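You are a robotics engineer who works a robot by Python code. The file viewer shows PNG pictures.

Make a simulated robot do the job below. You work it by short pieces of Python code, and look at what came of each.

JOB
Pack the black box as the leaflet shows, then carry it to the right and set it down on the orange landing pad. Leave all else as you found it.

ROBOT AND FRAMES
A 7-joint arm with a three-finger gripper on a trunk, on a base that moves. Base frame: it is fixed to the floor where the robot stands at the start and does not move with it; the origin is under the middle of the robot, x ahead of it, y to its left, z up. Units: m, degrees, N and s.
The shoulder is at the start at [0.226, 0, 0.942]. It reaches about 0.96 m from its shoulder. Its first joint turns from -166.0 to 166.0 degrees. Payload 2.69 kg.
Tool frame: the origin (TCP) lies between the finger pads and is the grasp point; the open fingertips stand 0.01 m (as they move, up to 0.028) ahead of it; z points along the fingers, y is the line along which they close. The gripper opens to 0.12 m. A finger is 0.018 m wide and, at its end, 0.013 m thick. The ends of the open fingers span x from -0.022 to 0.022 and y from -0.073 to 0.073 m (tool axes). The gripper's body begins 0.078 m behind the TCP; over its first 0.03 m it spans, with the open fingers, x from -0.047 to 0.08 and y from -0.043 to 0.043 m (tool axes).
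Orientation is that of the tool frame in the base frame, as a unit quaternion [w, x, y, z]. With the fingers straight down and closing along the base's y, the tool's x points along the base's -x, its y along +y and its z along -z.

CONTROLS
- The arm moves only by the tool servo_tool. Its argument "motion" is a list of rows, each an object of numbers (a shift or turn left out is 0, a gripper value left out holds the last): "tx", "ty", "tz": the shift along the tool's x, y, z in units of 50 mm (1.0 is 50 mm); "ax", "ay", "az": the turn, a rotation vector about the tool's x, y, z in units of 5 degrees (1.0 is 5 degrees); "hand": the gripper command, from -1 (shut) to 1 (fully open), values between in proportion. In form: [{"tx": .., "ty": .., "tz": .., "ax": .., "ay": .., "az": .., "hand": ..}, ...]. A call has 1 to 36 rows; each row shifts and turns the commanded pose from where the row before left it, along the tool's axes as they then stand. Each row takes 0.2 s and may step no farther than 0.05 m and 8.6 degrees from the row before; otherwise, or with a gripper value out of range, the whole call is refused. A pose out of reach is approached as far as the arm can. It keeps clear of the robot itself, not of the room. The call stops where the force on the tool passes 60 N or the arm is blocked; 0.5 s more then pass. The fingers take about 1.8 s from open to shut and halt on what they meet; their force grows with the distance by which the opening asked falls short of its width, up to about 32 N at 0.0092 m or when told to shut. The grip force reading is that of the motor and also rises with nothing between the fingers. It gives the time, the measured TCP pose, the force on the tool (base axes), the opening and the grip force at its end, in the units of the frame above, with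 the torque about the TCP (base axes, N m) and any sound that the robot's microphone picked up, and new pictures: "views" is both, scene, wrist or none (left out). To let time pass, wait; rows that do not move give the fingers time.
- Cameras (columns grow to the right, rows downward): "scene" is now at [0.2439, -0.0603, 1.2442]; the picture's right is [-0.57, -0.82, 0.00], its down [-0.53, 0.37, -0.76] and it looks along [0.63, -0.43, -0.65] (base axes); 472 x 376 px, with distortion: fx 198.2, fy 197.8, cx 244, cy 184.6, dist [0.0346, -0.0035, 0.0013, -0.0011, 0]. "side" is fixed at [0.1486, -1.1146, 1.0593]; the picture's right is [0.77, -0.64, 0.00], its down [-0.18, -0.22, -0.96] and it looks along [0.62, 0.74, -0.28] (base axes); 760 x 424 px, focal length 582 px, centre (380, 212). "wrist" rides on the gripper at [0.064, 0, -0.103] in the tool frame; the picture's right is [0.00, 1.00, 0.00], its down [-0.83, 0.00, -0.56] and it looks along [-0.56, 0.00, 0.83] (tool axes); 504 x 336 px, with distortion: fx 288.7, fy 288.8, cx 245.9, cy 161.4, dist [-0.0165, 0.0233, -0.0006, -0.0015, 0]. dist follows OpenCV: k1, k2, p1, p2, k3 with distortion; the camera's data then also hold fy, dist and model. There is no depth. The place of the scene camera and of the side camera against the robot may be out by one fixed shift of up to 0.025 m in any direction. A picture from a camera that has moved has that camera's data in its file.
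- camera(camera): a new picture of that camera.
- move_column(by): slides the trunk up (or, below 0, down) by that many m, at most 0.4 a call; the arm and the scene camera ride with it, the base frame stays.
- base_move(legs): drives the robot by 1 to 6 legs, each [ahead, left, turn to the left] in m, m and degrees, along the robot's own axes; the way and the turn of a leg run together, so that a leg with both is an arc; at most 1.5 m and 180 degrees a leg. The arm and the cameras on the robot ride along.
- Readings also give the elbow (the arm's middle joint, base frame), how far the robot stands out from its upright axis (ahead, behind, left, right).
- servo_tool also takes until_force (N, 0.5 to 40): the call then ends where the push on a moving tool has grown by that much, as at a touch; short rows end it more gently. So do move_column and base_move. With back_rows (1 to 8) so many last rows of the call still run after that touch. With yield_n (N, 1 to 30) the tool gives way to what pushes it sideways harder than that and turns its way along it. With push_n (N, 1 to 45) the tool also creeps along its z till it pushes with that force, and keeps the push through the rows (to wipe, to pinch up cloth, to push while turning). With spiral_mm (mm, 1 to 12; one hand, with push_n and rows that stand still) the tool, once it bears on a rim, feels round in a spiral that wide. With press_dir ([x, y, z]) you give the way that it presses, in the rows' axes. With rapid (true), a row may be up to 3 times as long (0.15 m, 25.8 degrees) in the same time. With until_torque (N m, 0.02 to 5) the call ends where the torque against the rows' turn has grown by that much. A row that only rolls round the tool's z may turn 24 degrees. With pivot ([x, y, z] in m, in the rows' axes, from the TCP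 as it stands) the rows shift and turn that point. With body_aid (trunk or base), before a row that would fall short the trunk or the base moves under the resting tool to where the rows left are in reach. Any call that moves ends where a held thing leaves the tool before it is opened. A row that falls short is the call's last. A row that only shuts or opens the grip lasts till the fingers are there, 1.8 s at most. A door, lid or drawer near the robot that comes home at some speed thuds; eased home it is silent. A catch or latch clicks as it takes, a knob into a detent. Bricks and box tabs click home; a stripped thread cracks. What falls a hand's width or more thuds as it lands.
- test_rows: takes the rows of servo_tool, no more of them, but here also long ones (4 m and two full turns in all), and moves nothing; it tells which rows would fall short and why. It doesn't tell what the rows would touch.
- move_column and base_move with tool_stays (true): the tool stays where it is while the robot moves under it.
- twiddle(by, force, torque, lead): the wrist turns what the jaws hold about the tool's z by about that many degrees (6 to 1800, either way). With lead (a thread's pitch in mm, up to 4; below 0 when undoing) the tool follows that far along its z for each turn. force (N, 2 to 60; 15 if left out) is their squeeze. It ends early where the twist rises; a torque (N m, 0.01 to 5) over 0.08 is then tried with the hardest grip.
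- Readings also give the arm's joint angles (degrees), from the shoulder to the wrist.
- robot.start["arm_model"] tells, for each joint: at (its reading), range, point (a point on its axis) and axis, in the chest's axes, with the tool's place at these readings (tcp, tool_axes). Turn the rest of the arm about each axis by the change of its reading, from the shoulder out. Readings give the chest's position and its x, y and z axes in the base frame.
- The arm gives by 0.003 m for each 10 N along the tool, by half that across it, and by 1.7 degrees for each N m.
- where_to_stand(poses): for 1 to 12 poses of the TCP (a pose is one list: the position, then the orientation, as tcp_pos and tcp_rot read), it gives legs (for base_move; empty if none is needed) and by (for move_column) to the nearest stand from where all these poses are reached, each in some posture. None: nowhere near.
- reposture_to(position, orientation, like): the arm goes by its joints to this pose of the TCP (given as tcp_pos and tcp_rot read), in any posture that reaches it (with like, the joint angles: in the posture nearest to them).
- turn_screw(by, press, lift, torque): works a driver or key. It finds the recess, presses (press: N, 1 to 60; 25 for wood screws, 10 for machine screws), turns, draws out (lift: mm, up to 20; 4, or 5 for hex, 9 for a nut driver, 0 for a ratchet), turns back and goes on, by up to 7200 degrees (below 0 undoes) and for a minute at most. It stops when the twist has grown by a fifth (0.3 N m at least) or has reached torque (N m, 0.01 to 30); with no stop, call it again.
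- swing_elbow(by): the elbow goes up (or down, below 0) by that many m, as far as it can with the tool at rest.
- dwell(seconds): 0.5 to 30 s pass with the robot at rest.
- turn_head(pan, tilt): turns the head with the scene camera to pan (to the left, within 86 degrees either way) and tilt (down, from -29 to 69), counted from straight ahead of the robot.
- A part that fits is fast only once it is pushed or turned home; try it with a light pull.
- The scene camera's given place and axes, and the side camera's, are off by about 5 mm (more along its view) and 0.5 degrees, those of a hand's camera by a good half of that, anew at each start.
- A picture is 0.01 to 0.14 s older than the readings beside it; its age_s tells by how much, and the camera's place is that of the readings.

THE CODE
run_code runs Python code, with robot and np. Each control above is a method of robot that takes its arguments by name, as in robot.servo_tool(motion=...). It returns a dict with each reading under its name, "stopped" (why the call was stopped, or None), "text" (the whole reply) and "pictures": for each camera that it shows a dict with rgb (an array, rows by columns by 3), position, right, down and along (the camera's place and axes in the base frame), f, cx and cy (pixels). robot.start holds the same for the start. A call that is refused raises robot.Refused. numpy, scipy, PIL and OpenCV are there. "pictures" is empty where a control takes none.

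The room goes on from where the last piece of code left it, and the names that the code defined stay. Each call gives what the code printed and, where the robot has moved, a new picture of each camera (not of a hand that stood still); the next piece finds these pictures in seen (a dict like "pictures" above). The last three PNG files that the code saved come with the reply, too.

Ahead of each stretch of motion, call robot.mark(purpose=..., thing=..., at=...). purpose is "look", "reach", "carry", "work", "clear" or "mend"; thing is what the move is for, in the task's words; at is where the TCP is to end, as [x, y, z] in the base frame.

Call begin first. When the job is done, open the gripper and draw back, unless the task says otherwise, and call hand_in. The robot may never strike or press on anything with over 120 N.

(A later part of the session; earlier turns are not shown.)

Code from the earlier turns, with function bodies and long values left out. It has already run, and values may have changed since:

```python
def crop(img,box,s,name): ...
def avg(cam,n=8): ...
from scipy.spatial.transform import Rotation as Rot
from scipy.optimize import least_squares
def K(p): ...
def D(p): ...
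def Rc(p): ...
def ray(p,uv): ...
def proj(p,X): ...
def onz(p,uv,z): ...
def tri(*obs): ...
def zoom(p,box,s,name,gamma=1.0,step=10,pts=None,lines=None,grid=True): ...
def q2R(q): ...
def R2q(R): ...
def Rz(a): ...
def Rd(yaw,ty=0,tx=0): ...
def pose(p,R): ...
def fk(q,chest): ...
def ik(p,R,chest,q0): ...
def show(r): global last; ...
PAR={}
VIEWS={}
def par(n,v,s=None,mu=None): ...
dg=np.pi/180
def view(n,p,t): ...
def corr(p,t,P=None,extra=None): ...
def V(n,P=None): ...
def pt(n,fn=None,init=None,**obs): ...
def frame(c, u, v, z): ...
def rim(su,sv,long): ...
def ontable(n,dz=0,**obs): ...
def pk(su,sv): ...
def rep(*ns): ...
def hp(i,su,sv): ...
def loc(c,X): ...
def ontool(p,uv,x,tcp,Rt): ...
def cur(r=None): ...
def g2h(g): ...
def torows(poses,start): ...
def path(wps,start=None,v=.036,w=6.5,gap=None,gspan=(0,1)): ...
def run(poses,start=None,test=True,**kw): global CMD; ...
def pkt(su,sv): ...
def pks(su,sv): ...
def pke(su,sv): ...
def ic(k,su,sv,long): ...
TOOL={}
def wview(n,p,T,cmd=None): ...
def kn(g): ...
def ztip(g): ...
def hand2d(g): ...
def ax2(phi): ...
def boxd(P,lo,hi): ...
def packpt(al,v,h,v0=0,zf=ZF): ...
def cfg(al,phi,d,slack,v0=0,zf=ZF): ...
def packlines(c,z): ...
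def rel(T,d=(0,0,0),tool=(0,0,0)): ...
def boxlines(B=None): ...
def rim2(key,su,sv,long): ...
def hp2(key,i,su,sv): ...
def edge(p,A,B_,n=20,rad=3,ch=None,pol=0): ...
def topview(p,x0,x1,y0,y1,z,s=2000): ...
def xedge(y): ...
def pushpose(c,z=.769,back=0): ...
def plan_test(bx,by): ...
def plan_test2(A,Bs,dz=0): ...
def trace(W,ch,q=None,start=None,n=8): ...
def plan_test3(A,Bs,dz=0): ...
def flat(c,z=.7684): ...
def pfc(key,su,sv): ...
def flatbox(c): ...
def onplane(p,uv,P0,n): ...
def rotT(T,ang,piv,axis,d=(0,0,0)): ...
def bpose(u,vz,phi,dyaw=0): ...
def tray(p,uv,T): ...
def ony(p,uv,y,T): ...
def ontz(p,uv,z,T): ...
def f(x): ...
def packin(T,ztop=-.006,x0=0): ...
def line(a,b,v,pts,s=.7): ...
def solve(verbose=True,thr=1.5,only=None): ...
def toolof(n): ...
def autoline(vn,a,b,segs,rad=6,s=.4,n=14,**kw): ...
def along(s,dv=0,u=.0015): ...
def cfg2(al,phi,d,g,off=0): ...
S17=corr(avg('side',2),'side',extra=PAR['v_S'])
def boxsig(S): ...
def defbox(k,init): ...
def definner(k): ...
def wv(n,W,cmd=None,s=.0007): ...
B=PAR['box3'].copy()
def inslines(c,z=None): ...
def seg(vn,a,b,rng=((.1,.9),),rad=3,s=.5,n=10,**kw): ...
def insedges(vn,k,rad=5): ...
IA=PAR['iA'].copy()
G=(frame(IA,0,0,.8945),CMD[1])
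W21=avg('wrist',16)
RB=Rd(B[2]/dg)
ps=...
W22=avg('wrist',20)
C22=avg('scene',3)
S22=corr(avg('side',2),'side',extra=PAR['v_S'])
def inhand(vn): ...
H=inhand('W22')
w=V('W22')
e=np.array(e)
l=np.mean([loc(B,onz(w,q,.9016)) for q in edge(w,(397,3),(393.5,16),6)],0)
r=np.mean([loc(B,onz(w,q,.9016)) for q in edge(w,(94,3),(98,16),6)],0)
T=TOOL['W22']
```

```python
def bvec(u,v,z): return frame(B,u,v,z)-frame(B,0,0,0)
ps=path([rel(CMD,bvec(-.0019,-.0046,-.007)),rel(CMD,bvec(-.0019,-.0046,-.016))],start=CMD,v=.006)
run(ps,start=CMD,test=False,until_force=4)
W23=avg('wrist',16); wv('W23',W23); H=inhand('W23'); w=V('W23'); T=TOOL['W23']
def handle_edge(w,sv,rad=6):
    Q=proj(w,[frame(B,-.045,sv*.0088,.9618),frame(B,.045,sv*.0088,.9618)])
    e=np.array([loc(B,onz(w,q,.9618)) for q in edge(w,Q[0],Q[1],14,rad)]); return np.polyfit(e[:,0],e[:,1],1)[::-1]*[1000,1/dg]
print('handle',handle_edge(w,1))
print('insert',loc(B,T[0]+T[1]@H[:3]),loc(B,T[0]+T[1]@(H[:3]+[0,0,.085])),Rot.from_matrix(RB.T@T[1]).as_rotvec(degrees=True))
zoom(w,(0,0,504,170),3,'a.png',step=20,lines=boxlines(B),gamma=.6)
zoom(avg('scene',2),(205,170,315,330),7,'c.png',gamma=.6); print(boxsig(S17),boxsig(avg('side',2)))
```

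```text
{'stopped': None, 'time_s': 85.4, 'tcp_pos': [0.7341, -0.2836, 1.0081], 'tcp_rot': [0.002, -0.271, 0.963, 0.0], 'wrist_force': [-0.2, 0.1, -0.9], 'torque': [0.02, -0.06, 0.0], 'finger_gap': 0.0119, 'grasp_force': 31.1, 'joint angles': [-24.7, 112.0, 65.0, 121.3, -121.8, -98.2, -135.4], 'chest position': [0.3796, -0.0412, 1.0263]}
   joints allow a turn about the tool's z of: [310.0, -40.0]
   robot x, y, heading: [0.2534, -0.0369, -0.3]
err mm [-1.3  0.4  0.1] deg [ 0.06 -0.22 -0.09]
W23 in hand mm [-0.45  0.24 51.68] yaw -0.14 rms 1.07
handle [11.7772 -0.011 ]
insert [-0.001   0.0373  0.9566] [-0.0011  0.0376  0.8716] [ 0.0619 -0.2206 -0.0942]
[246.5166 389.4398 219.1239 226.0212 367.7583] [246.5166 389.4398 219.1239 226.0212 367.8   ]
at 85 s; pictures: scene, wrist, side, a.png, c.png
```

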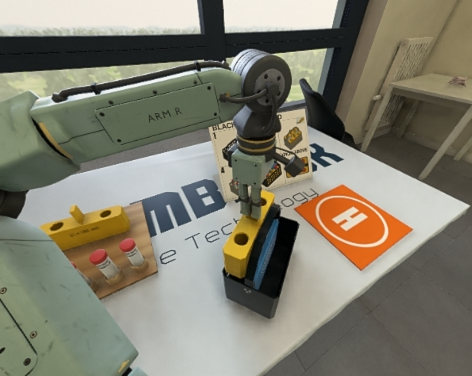

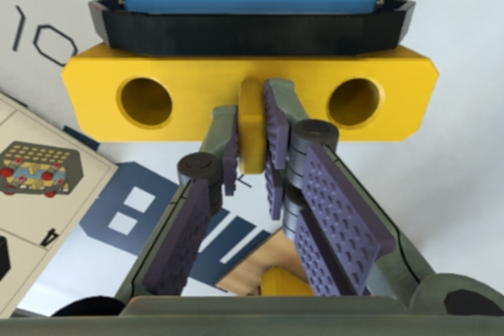

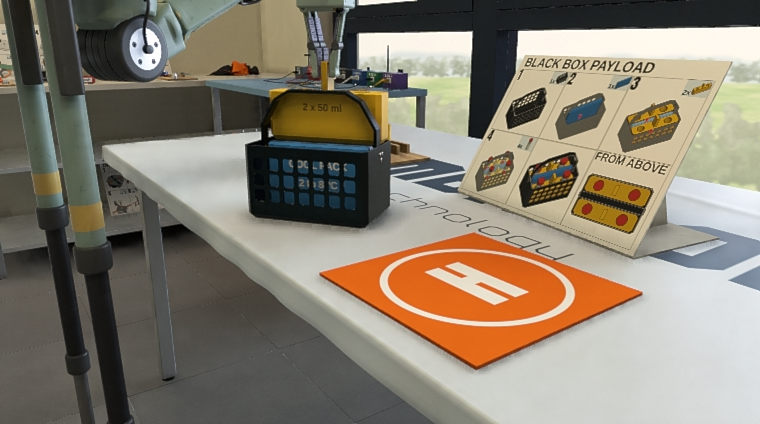

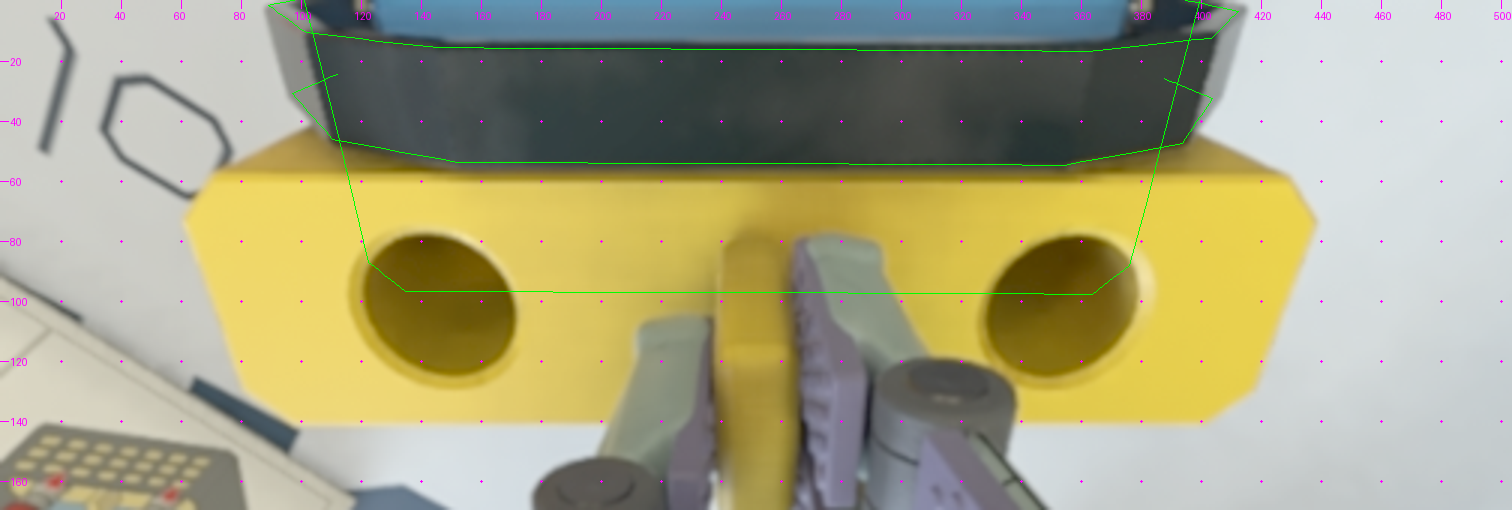

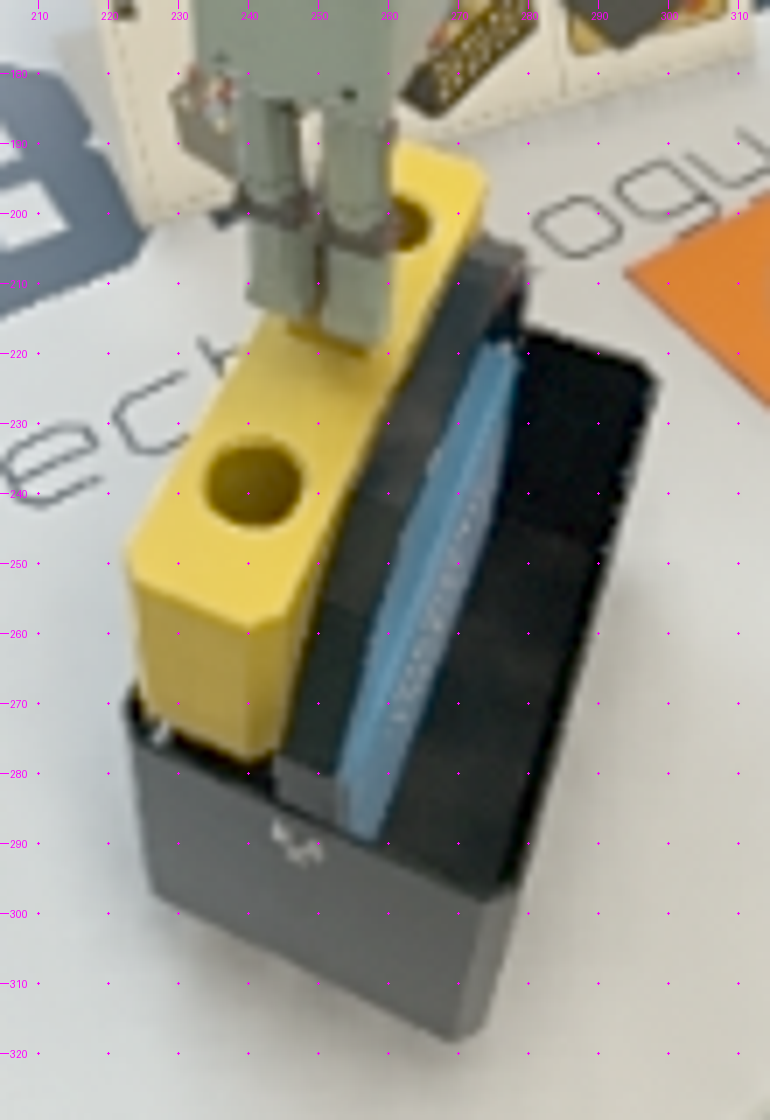

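```python
Tb=rel(CMD,bvec(.0012,-.0003,0))
zs_=[-.003,-.007]+list(np.arange(-.012,-.1125,-.005))+[-.115,-.117,-.119,-.121,-.123]
ps=[rel(Tb,(0,0,z))+(None,) for z in zs_]
run(ps,start=CMD,until_force=5)
W24=avg('wrist',16); wv('W24',W24); w=V('W24'); T=TOOL['W24']; print(loc(B,T[0]))
zoom(w,(0,0,504,336),3,'a.png',step=20,lines=boxlines(B),gamma=.6)
zoom(avg('scene',2),(205,170,315,330),7,'c.png',gamma=.6); S24=avg('side',2); print(boxsig(S17),boxsig(S24)); zoom(S24,(235,50,420,240),6,'b.png',step=20,gamma=.7)
```

```text
28 rows: every row is in reach
{'stopped': "stopped in row 28: the force on the tool changed by as much as was asked; the commanded pose now lies on the row's line, as far along as the tool got", 'time_s': 91.7, 'tcp_pos': [0.7342, -0.2831, 0.8887], 'tcp_rot': [0.001, -0.271, 0.963, 0.0], 'wrist_force': [-0.6, 0.1, 1.3], 'torque': [-0.06, -0.02, -0.03], 'finger_gap': 0.0119, 'grasp_force': 32.2, 'joint angles': [-24.5, 104.6, 79.4, 130.6, -107.8, -88.4, -138.8], 'chest position': [0.3795, -0.0412, 1.0267]}
   joints allow a turn about the tool's z of: [310.0, -40.0]
   robot x, y, heading: [0.2534, -0.0369, -0.3]
   stopped in row 28: the force on the tool changed by as much as was asked; the commanded pose now lies on the row's line, as far along as the tool got
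err mm [-0.3 -0.   3.7] deg [ 0.03 -0.11 -0.09]
[0.0002 0.0366 0.8893]
[246.5166 389.4398 219.1239 226.0212 367.7583] [246.5333 389.4598 219.1239 226.0129 367.775 ]
at 92 s; pictures: scene, wrist, side, a.png, c.png, b.png
```

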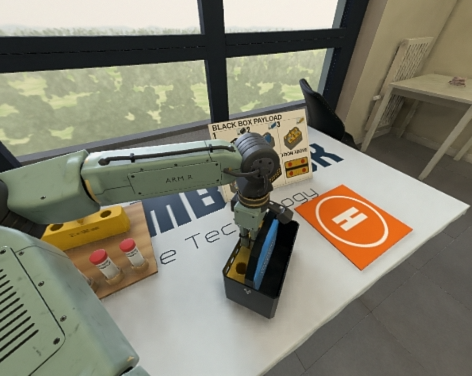

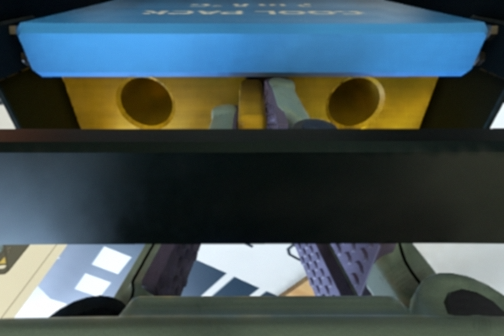

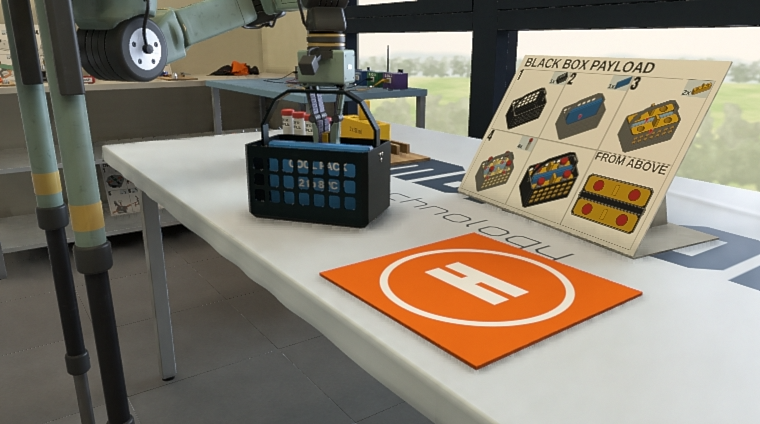

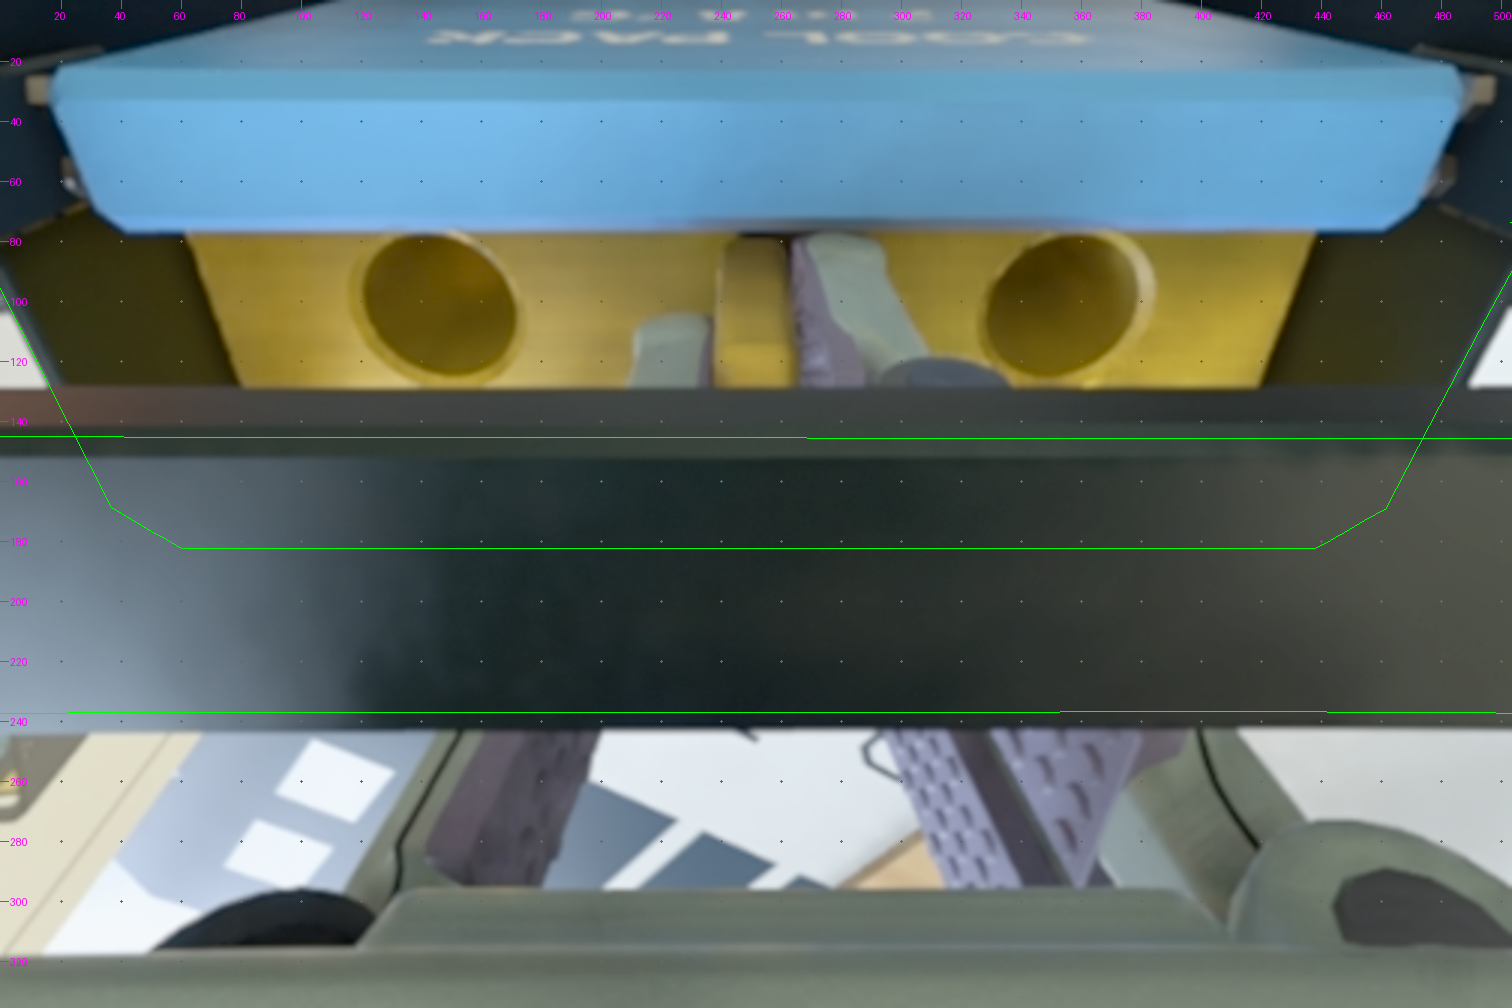

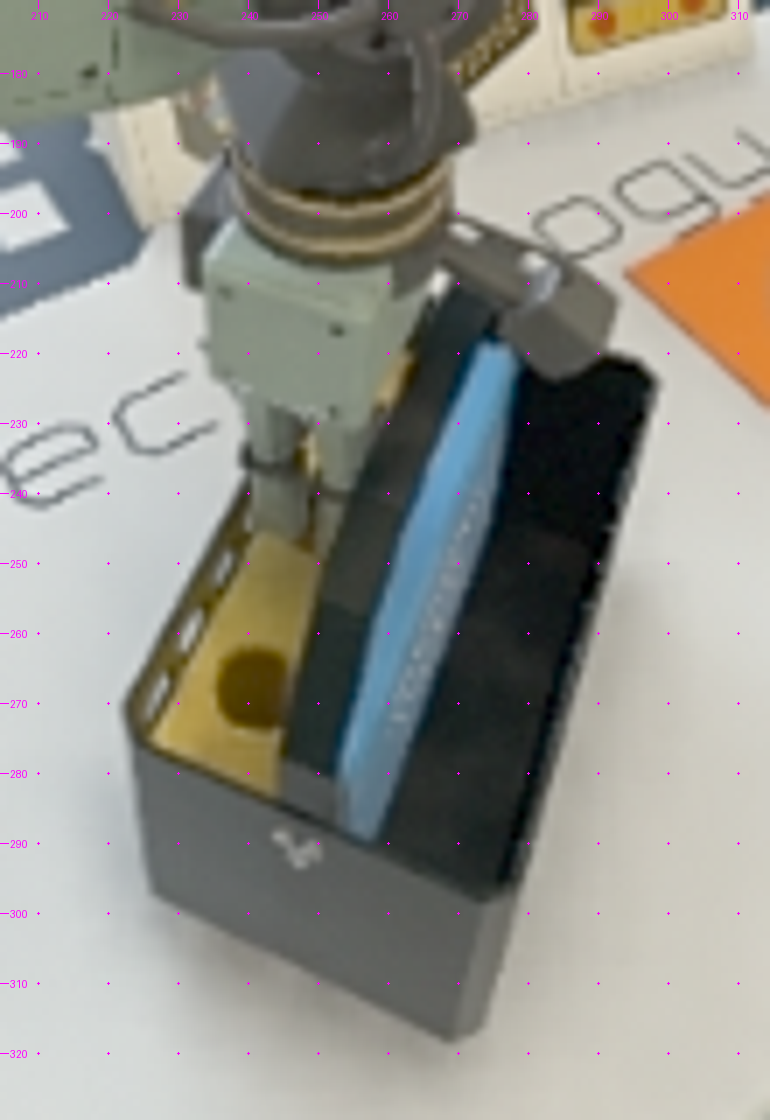

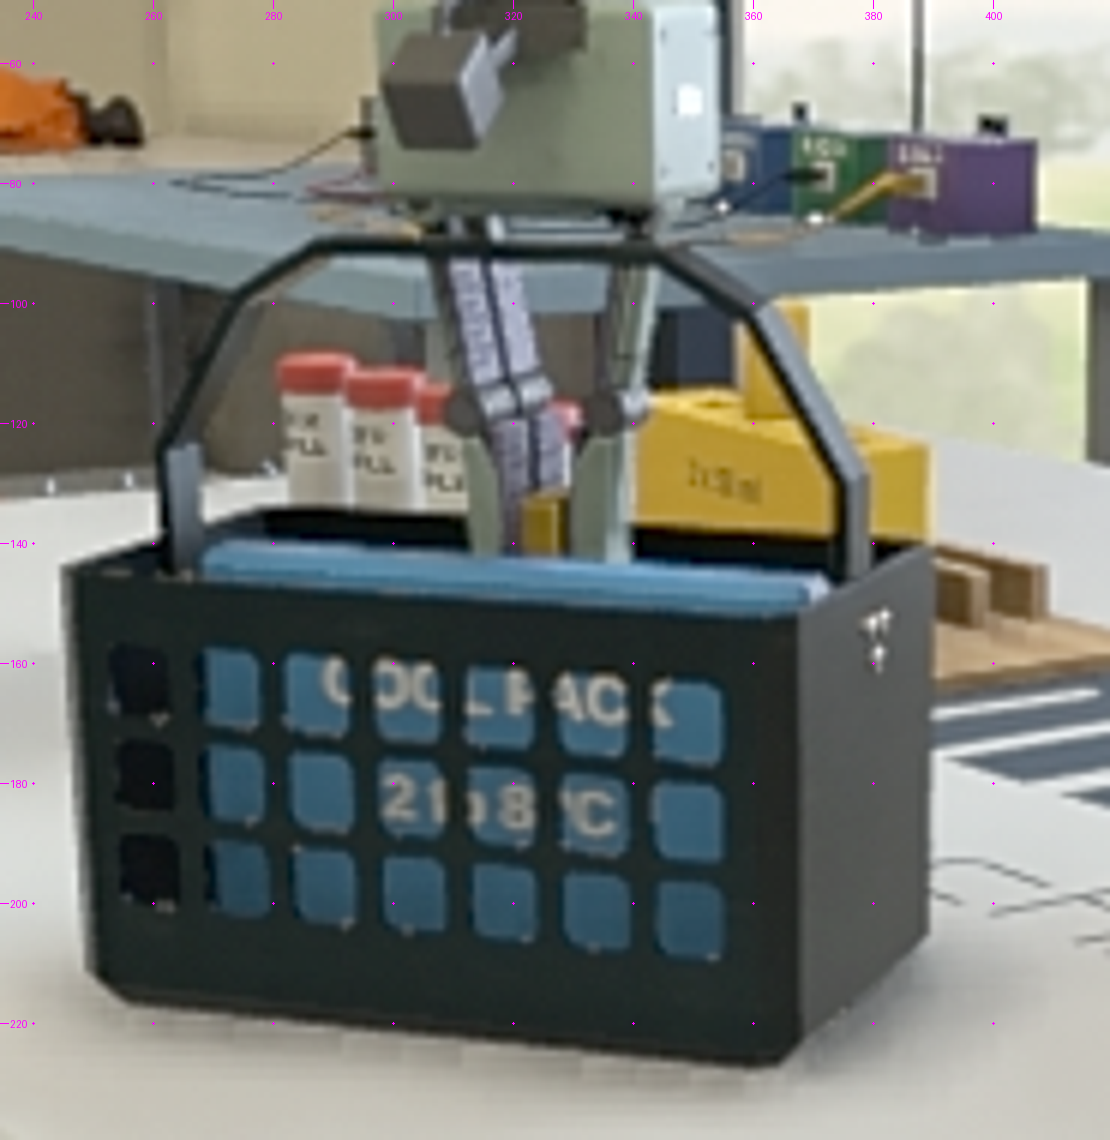

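```python
T=(TOOL['W24'][0],RB); IB=PAR['iB'].copy(); RBi=Rd(IB[2]/dg)
up=rel(T,bvec(0,.001,.05))
robot.mark(purpose='clear',thing='yellow insert',at=up[0].tolist())
ps=[T+(g2h(.03),)]+path([up],start=T,v=.025)
run(ps,start=T,test=False)
G=(frame(IB,0,-.001,.8945),RBi)
robot.mark(purpose='reach',thing='yellow insert',at=G[0].tolist())
ps=path([(frame(B,.0,.065,.985),RB),([.93,-.09,1.0],Rd(10)),(frame(IB,-.004,-.003,.95),RBi),G],start=CMD)
run(ps,start=CMD)
W25=avg('wrist',16); wv('W25',W25); H=inhand('W25')
```

```text
{'stopped': None, 'time_s': 93.6, 'tcp_pos': [0.7335, -0.2818, 0.9392], 'tcp_rot': [0.001, -0.271, 0.963, -0.001], 'wrist_force': [0.0, 0.4, -0.8], 'torque': [0.03, 0.05, 0.01], 'finger_gap': 0.0295, 'grasp_force': 0.0, 'joint angles': [-24.9, 107.1, 72.4, 127.7, -114.1, -92.8, -137.7], 'chest position': [0.3795, -0.0412, 1.0267]}
   joints allow a turn about the tool's z of: [310.0, -40.0]
   robot x, y, heading: [0.2534, -0.0369, -0.3]
err mm [-1.   0.3 -0.1] deg [ 0.14 -0.08 -0.09]
19 rows: every row is in reach
{'stopped': None, 'time_s': 97.8, 'tcp_pos': [1.0937, 0.0764, 0.8945], 'tcp_rot': [-0.001, 0.094, 0.996, 0.001], 'wrist_force': [0.5, 0.2, 0.0], 'torque': [-0.02, -0.04, 0.0], 'finger_gap': 0.0295, 'grasp_force': 0.0, 'joint angles': [-45.6, 97.7, 84.6, 68.8, -95.2, -97.9, -13.2], 'chest position': [0.3796, -0.0412, 1.0267]}
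   joints allow a turn about the tool's z of: [180.0, -160.0]
   robot x, y, heading: [0.2534, -0.0369, -0.3]
err mm [-2.5  3.1  0. ] deg [-0.1   0.13 -0.45]
W25 in hand mm [-2.76 -1.64 50.11] yaw -0.82 rms 1.38
at 98 s; pictures: scene, wrist, side
```

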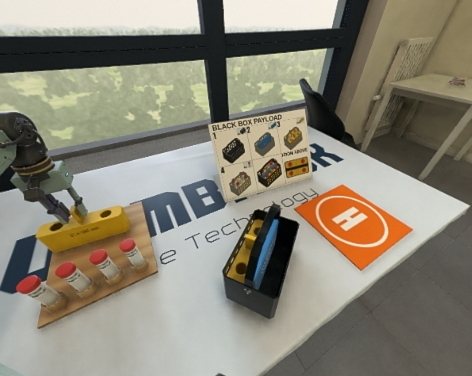

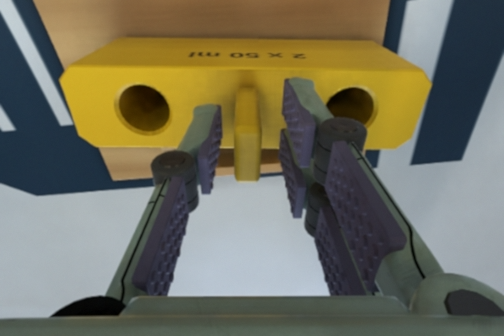

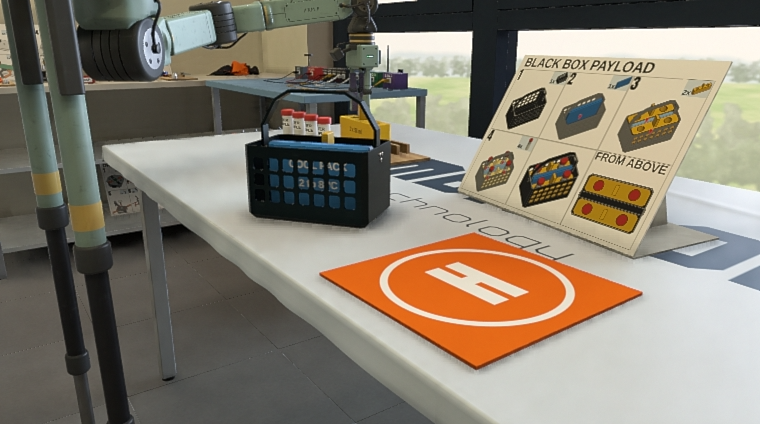

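```python
def inhand(vn,x0=(0,0,.0505,0)):
    w=corr(VIEWS[vn][0],'wrist'); T=TOOL[vn]; a,b,k=PAR['ish']; x=np.array(x0,float)
    def P3(x,u,v): 
        c,s=np.cos(x[3]),np.sin(x[3]); return T[0]+T[1]@np.array([x[0]-v*c-u*s,x[1]-v*s+u*c,x[2]])
    E=[((-.085,-b),(-.02,-b)),((.02,-b),(.085,-b)),((-.09,b),(-.06,b)),((.078,b),(.09,b)),((-a,-.014),(-a,.014)),((a,-.014),(a,.014))]
    for rad in (6,3,2.5):
        pts=[edge(w,*proj(w,[P3(x,*e[0]),P3(x,*e[1])]),10,rad) for e in E]
        def f(x):
            r=[]
            for e,q in zip(E,pts):
                A,B_=proj(w,[P3(x,*e[0]),P3(x,*e[1])]); d=(B_-A)/np.linalg.norm(B_-A); r+=list((q-A)@[-d[1],d[0]])
            return np.array(r)
        s=least_squares(f,x,x_scale=[.001,.001,.001,.01],loss='soft_l1',f_scale=.5); x=s.x
    print(vn,'in hand mm',(x[:3]*1000).round(2),'yaw',round(x[3]/dg,2),'rms',s.fun.std().round(2)); return x
H=inhand('W25',(-.004,-.002,.0505,.008))
G=(CMD[0]+CMD[1]@[H[0],H[1],H[2]-.051],CMD[1]@Rz(H[3]/dg))
run([G+(None,),G+(None,),G+(-1.,),G+(-1.,),G+(-1.,)],start=CMD,test=False)
W26=avg('wrist',16); wv('W26',W26); H=inhand('W26')
```

```text
W25 in hand mm [-4.79 -1.5  50.22] yaw 0.67 rms 1.14
{'stopped': None, 'time_s': 99.6, 'tcp_pos': [1.0986, 0.0741, 0.8947], 'tcp_rot': [-0.001, 0.104, 0.995, 0.001], 'wrist_force': [-0.4, 0.3, -0.1], 'torque': [-0.01, 0.01, 0.0], 'finger_gap': 0.012, 'grasp_force': 31.5, 'joint angles': [-44.6, 97.6, 84.6, 67.4, -94.9, -98.0, -11.9], 'chest position': [0.3796, -0.0412, 1.0266]}
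   mean force: [0.06, 0.06, 0.13]
   joints allow a turn about the tool's z of: [180.0, -160.0]
   robot x, y, heading: [0.2534, -0.0369, -0.3]
err mm [-2.   3.2 -0.6] deg [-0.1   0.13  0.03]
W26 in hand mm [ 0.55  0.35 50.59] yaw -0.08 rms 1.08
at 100 s; pictures: scene, wrist, side
```

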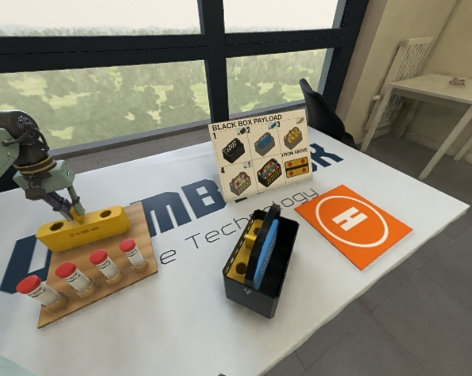

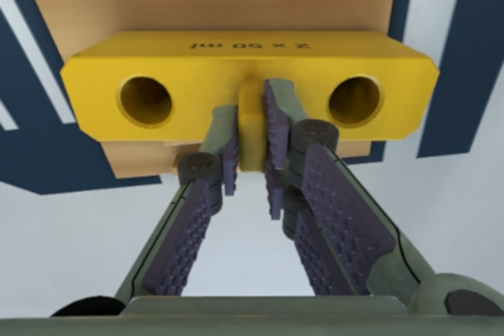

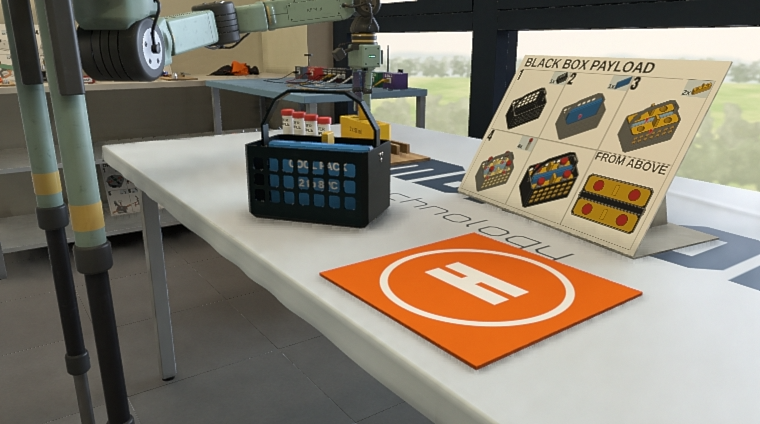

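```python
T=(TOOL['W26'][0],CMD[1])
robot.mark(purpose='carry',thing='yellow insert',at=frame(B,0,-.0368,.889).tolist())
RB=Rd(B[2]/dg+.1)
ps=path([rel(T,(0,0,.045)),([1.0,-.06,1.04],Rd(5)),(frame(B,.005,.075,1.117),Rd(B[2]/dg-2)),(frame(B,0,-.04,1.118),RB),(frame(B,0,-.048,1.098),RB),(frame(B,0,-.043,1.024),RB)],start=T,v=.028)
for p,R,_ in ps[-12:]: print(loc(B,p))
t=run(ps,start=T,test='only')
```

```text
[0.011  0.1397 1.1116]
[0.0084 0.1124 1.1149]
[0.0059 0.0848 1.1167]
[0.0036 0.0572 1.1172]
[0.0021 0.0296 1.1175]
[0.001  0.0019 1.1178]
[ 0.0002 -0.0258  1.118 ]
[-0.     -0.0466  1.1067]
[ 0.     -0.0479  1.0791]
[ 0.     -0.0467  1.0515]
[-0.     -0.0443  1.0314]
[-0.    -0.043  1.024]
30 rows: every row is in reach
at 100 s; pictures: scene, wrist, side
```

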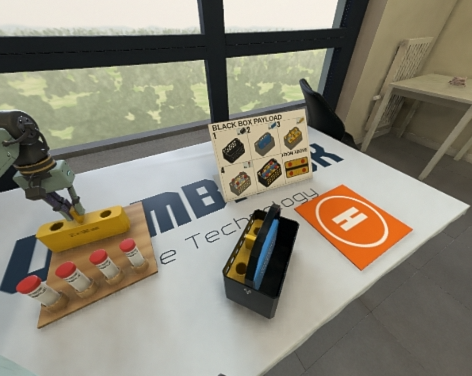

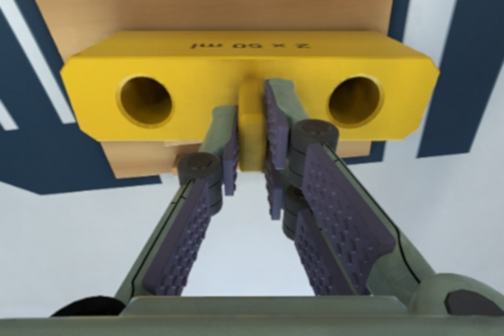

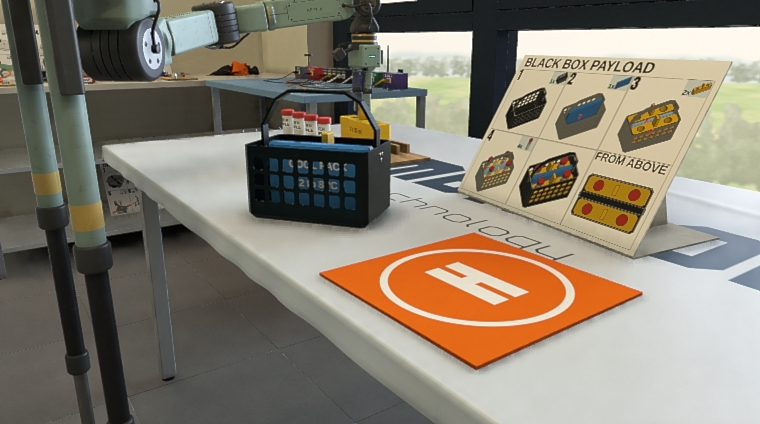

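```python
run(ps,start=T,test=False)
W27=avg('wrist',20); wv('W27',W27); H=inhand('W27'); w=V('W27'); T=TOOL['W27']
print('insert',loc(B,T[0]+T[1]@H[:3]),loc(B,T[0]+T[1]@(H[:3]+[0,0,.085])),Rot.from_matrix(Rd(B[2]/dg).T@T[1]).as_rotvec(degrees=True))
zoom(w,(0,0,504,200),3,'a.png',step=20,lines=boxlines(B),gamma=.6)
C27=avg('scene',3); view('C27',C27,'scene'); S27=corr(avg('side',2),'side',extra=PAR['v_S'])
def insin(T,H):
    a,b,k=PAR['ish']; c,s=np.cos(H[3]),np.sin(H[3])
    return [[T[0]+T[1]@np.array([H[0]-v*c-u*s,H[1]-v*s+u*c,H[2]+z]) for u,v in [(a-k,b),(a,b-k),(a,-b+k),(a-k,-b),(-a+k,-b),(-a,-b+k),(-a,b-k),(-a+k,b),(a-k,b)]] for z in (0,.078)]
zoom(V('C27'),(205,170,335,330),7,'c.png',gamma=.6,lines=boxlines(B)[:1]+insin(T,H)); zoom(S27,(235,50,420,240),6,'b.png',step=20,gamma=.7,lines=boxlines(B)[:1]+insin(T,H)); print(boxsig(S27))
```

```text
{'stopped': None, 'time_s': 106.0, 'tcp_pos': [0.6704, -0.3256, 1.0248], 'tcp_rot': [0.001, -0.274, 0.962, -0.001], 'wrist_force': [0.1, 0.1, 0.0], 'torque': [0.01, 0.01, 0.01], 'finger_gap': 0.012, 'grasp_force': 31.7, 'joint angles': [-12.8, 112.4, 62.4, 121.6, -123.7, -99.5, -149.2], 'chest position': [0.3794, -0.0404, 1.0286]}
   joints allow a turn about the tool's z of: [330.0, -30.0]
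   robot x, y, heading: [0.2534, -0.0369, -0.3]
err mm [ 4.7 -1.4  0.8] deg [ 0.14 -0.08 -0.36]
W27 in hand mm [ 0.15 -0.18 51.6 ] yaw -0.26 rms 0.91
insert [-0.0035 -0.041   0.973 ] [-0.0037 -0.0409  0.888 ] [ 0.1412 -0.0794 -0.456 ]
[246.5249 389.4598 219.1239 226.0129 367.7583]
at 106 s; pictures: scene, wrist, side, a.png, c.png, b.png
```

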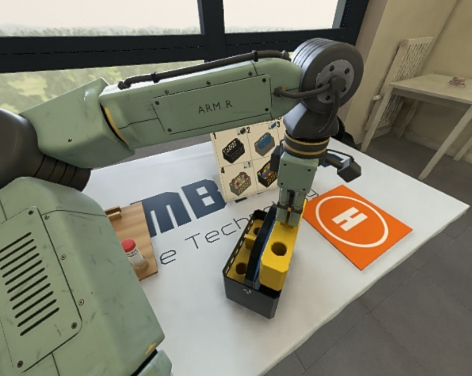

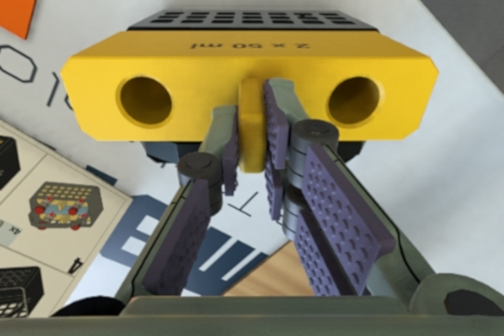

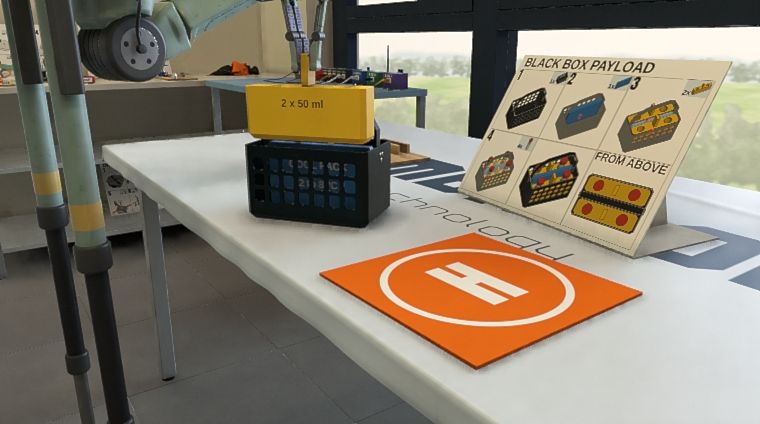

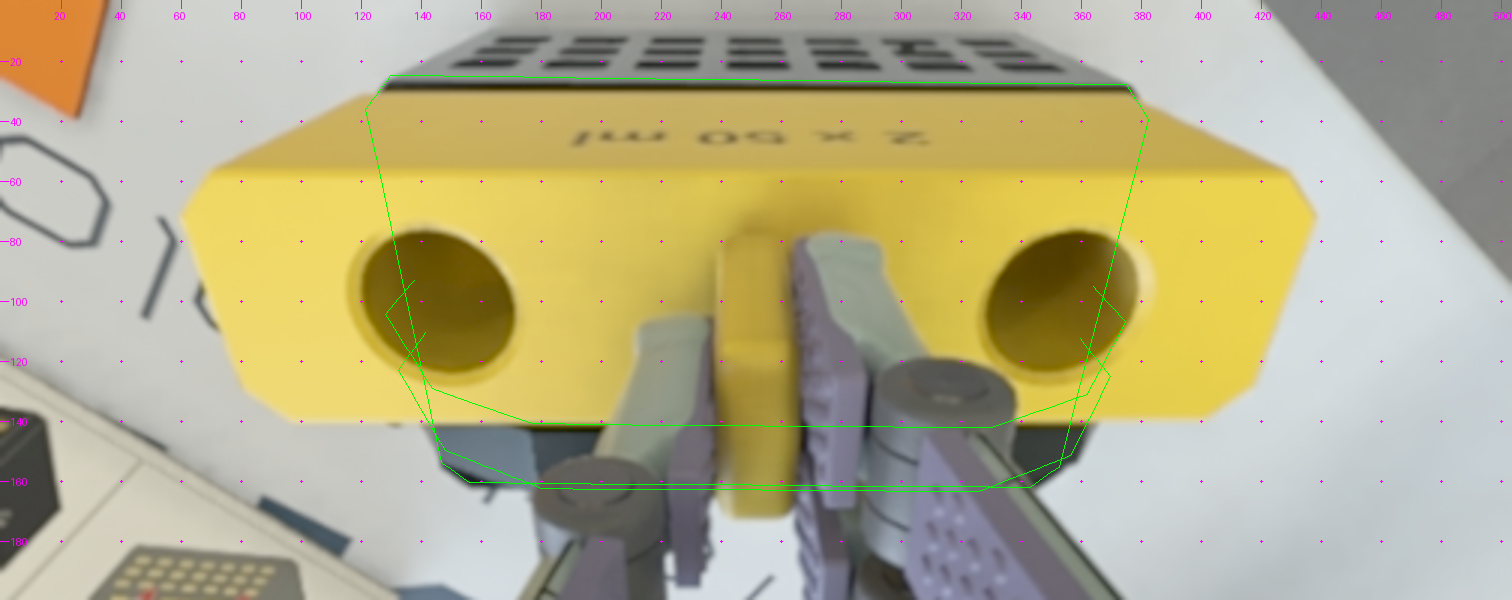

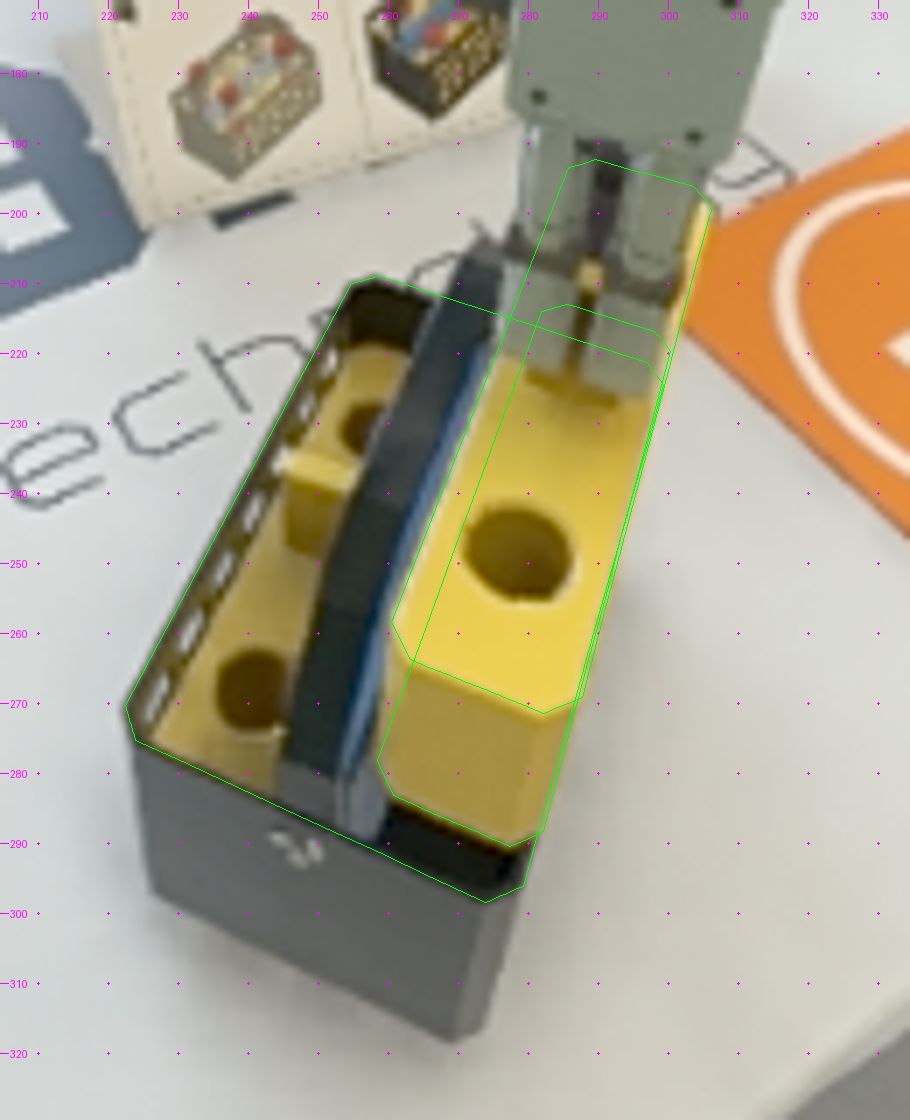

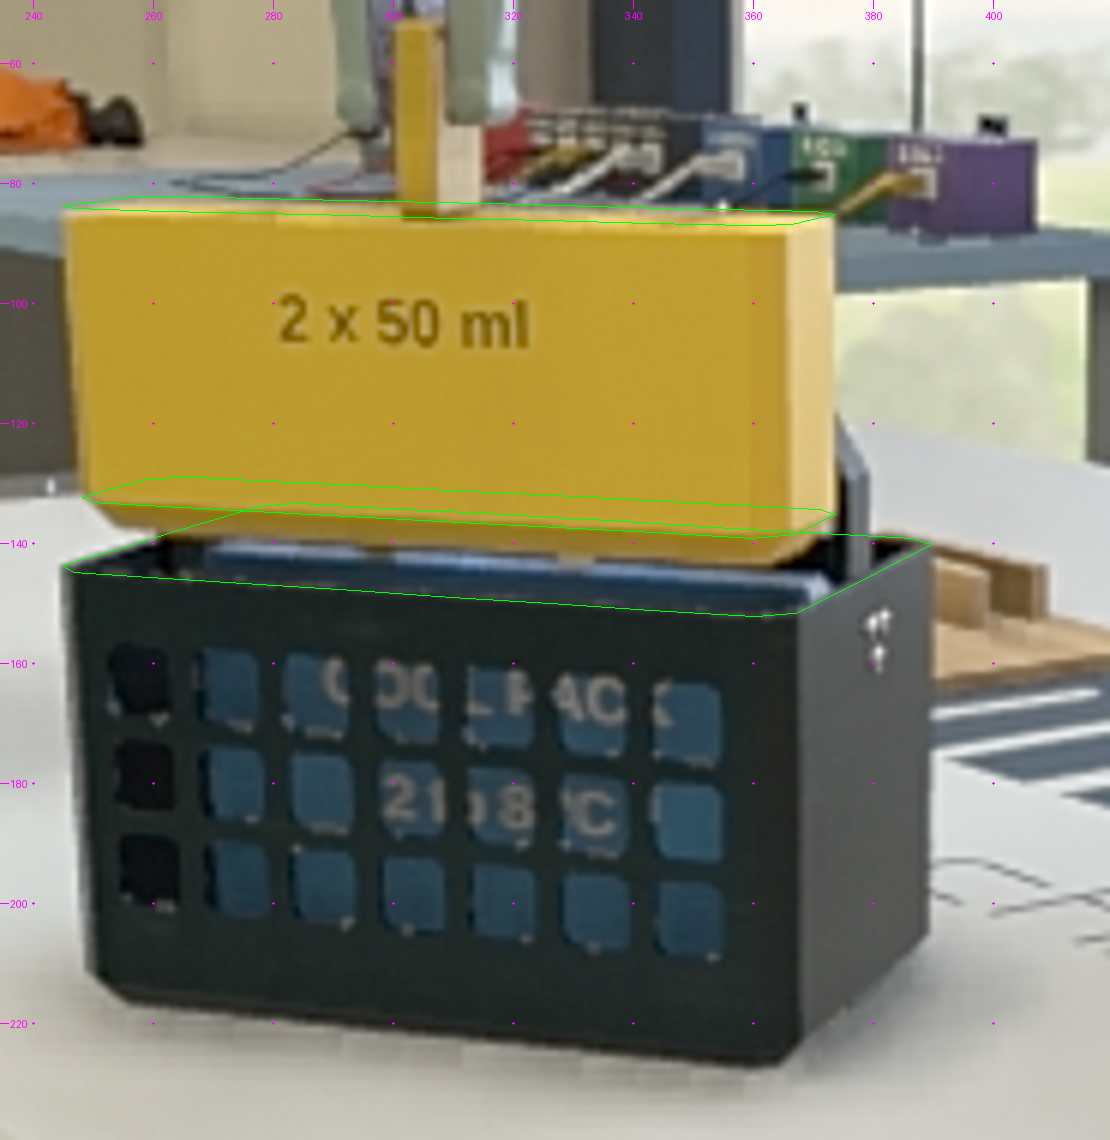

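```python
def footrim(w,T,H):
    zb=(T[0]+T[1]@H[:3])[2]-.078
    e=np.array([loc(B,onz(w,q,zb)) for q in edge(w,(130,31),(365,31),24,3,ch=[1,.5,-1.5])]); f=np.polyfit(e[:,0],e[:,1],1)[::-1]*[1000,1/dg]
    Q=proj(w,[frame(B,-.09,-.0657,.8751),frame(B,.09,-.0657,.8751)])
    e=np.array([loc(B,onz(w,q,.8751)) for q in edge(w,Q[0],Q[1],24,3,ch=[0,0,1],pol=-1)]); r=np.polyfit(e[:,0],e[:,1],1)[::-1]*[1000,1/dg]
    print('foot',f,'rim',r)
footrim(w,T,H)
print([loc(B,onz(w,uv,.8751)) for uv in [(130,26.5),(375.5,27.3)]],[loc(B,onz(w,uv,.895)) for uv in [(120,31.3),(374.5,31)]])
zoom(w,(100,10,160,50),12,'a.png',gamma=.6,step=5); zoom(w,(345,10,405,50),12,'b.png',gamma=.6,step=5)
```

```text
foot [-66.3982  -0.634 ] rim [-64.9005  -0.3532]
[array([-0.0994, -0.0645,  0.8751]), array([ 0.0998, -0.0662,  0.8751])] [array([-0.1004, -0.0643,  0.895 ]), array([ 0.0914, -0.0667,  0.895 ])]
at 106 s; pictures: a.png, b.png
```

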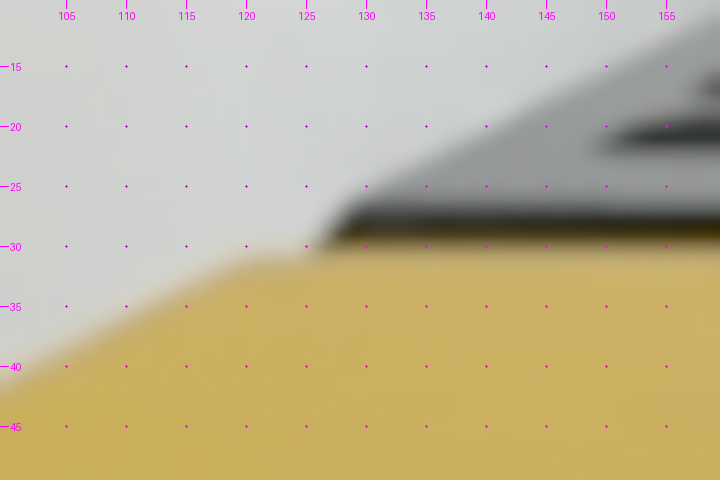

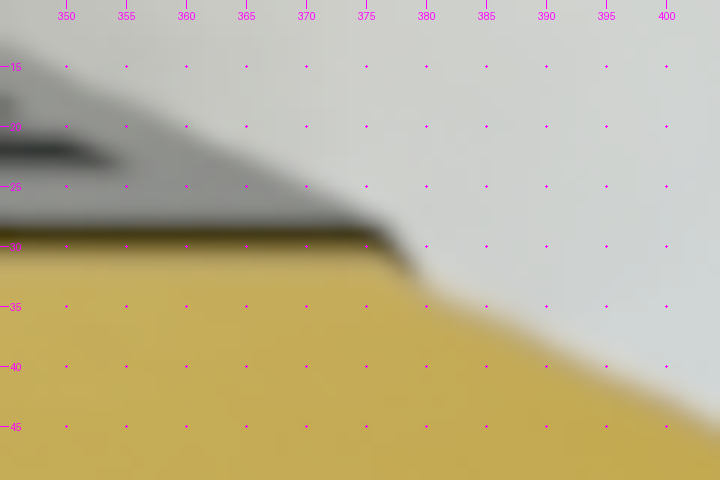

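```python
R2=Rz(-.28)@CMD[1]
ps=path([(CMD[0]+bvec(.004,.005,-.006),R2),(CMD[0]+bvec(.004,.005,-.015),R2)],start=CMD,v=.006)
run(ps,start=CMD,test=False,until_force=4)
W28=avg('wrist',20); wv('W28',W28); H=inhand('W28'); w=V('W28'); T=TOOL['W28']
print('insert',loc(B,T[0]+T[1]@H[:3]),loc(B,T[0]+T[1]@(H[:3]+[0,0,.085])),Rot.from_matrix(Rd(B[2]/dg).T@T[1]).as_rotvec(degrees=True))
footrim(w,T,H)
zoom(w,(95,0,405,60),5,'a.png',gamma=.6,lines=boxlines(B)); print(boxsig(avg('side',2)))
```

```text
{'stopped': None, 'time_s': 107.5, 'tcp_pos': [0.6721, -0.3207, 1.0094], 'tcp_rot': [0.001, -0.269, 0.963, -0.001], 'wrist_force': [0.0, 0.4, -1.3], 'torque': [-0.02, 0.01, -0.01], 'finger_gap': 0.012, 'grasp_force': 31.9, 'joint angles': [-13.7, 111.1, 63.3, 123.5, -122.3, -98.7, -148.7], 'chest position': [0.3793, -0.0404, 1.0286]}
   joints allow a turn about the tool's z of: [330.0, -30.0]
   robot x, y, heading: [0.2534, -0.0369, -0.3]
err mm [ 4.2 -2.6  0.4] deg [ 0.14 -0.08 -0.05]
W28 in hand mm [ 0.14 -0.17 51.59] yaw -0.3 rms 0.78
insert [-0.0008 -0.0364  0.9579] [-0.001  -0.0363  0.8729] [ 0.1413 -0.0794  0.1265]
foot [-61.9178   0.0107] rim [-65.2543  -0.2772]
[246.5166 389.4598 219.1156 226.0046 367.7667]
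at 107 s; pictures: scene, wrist, side, a.png
```

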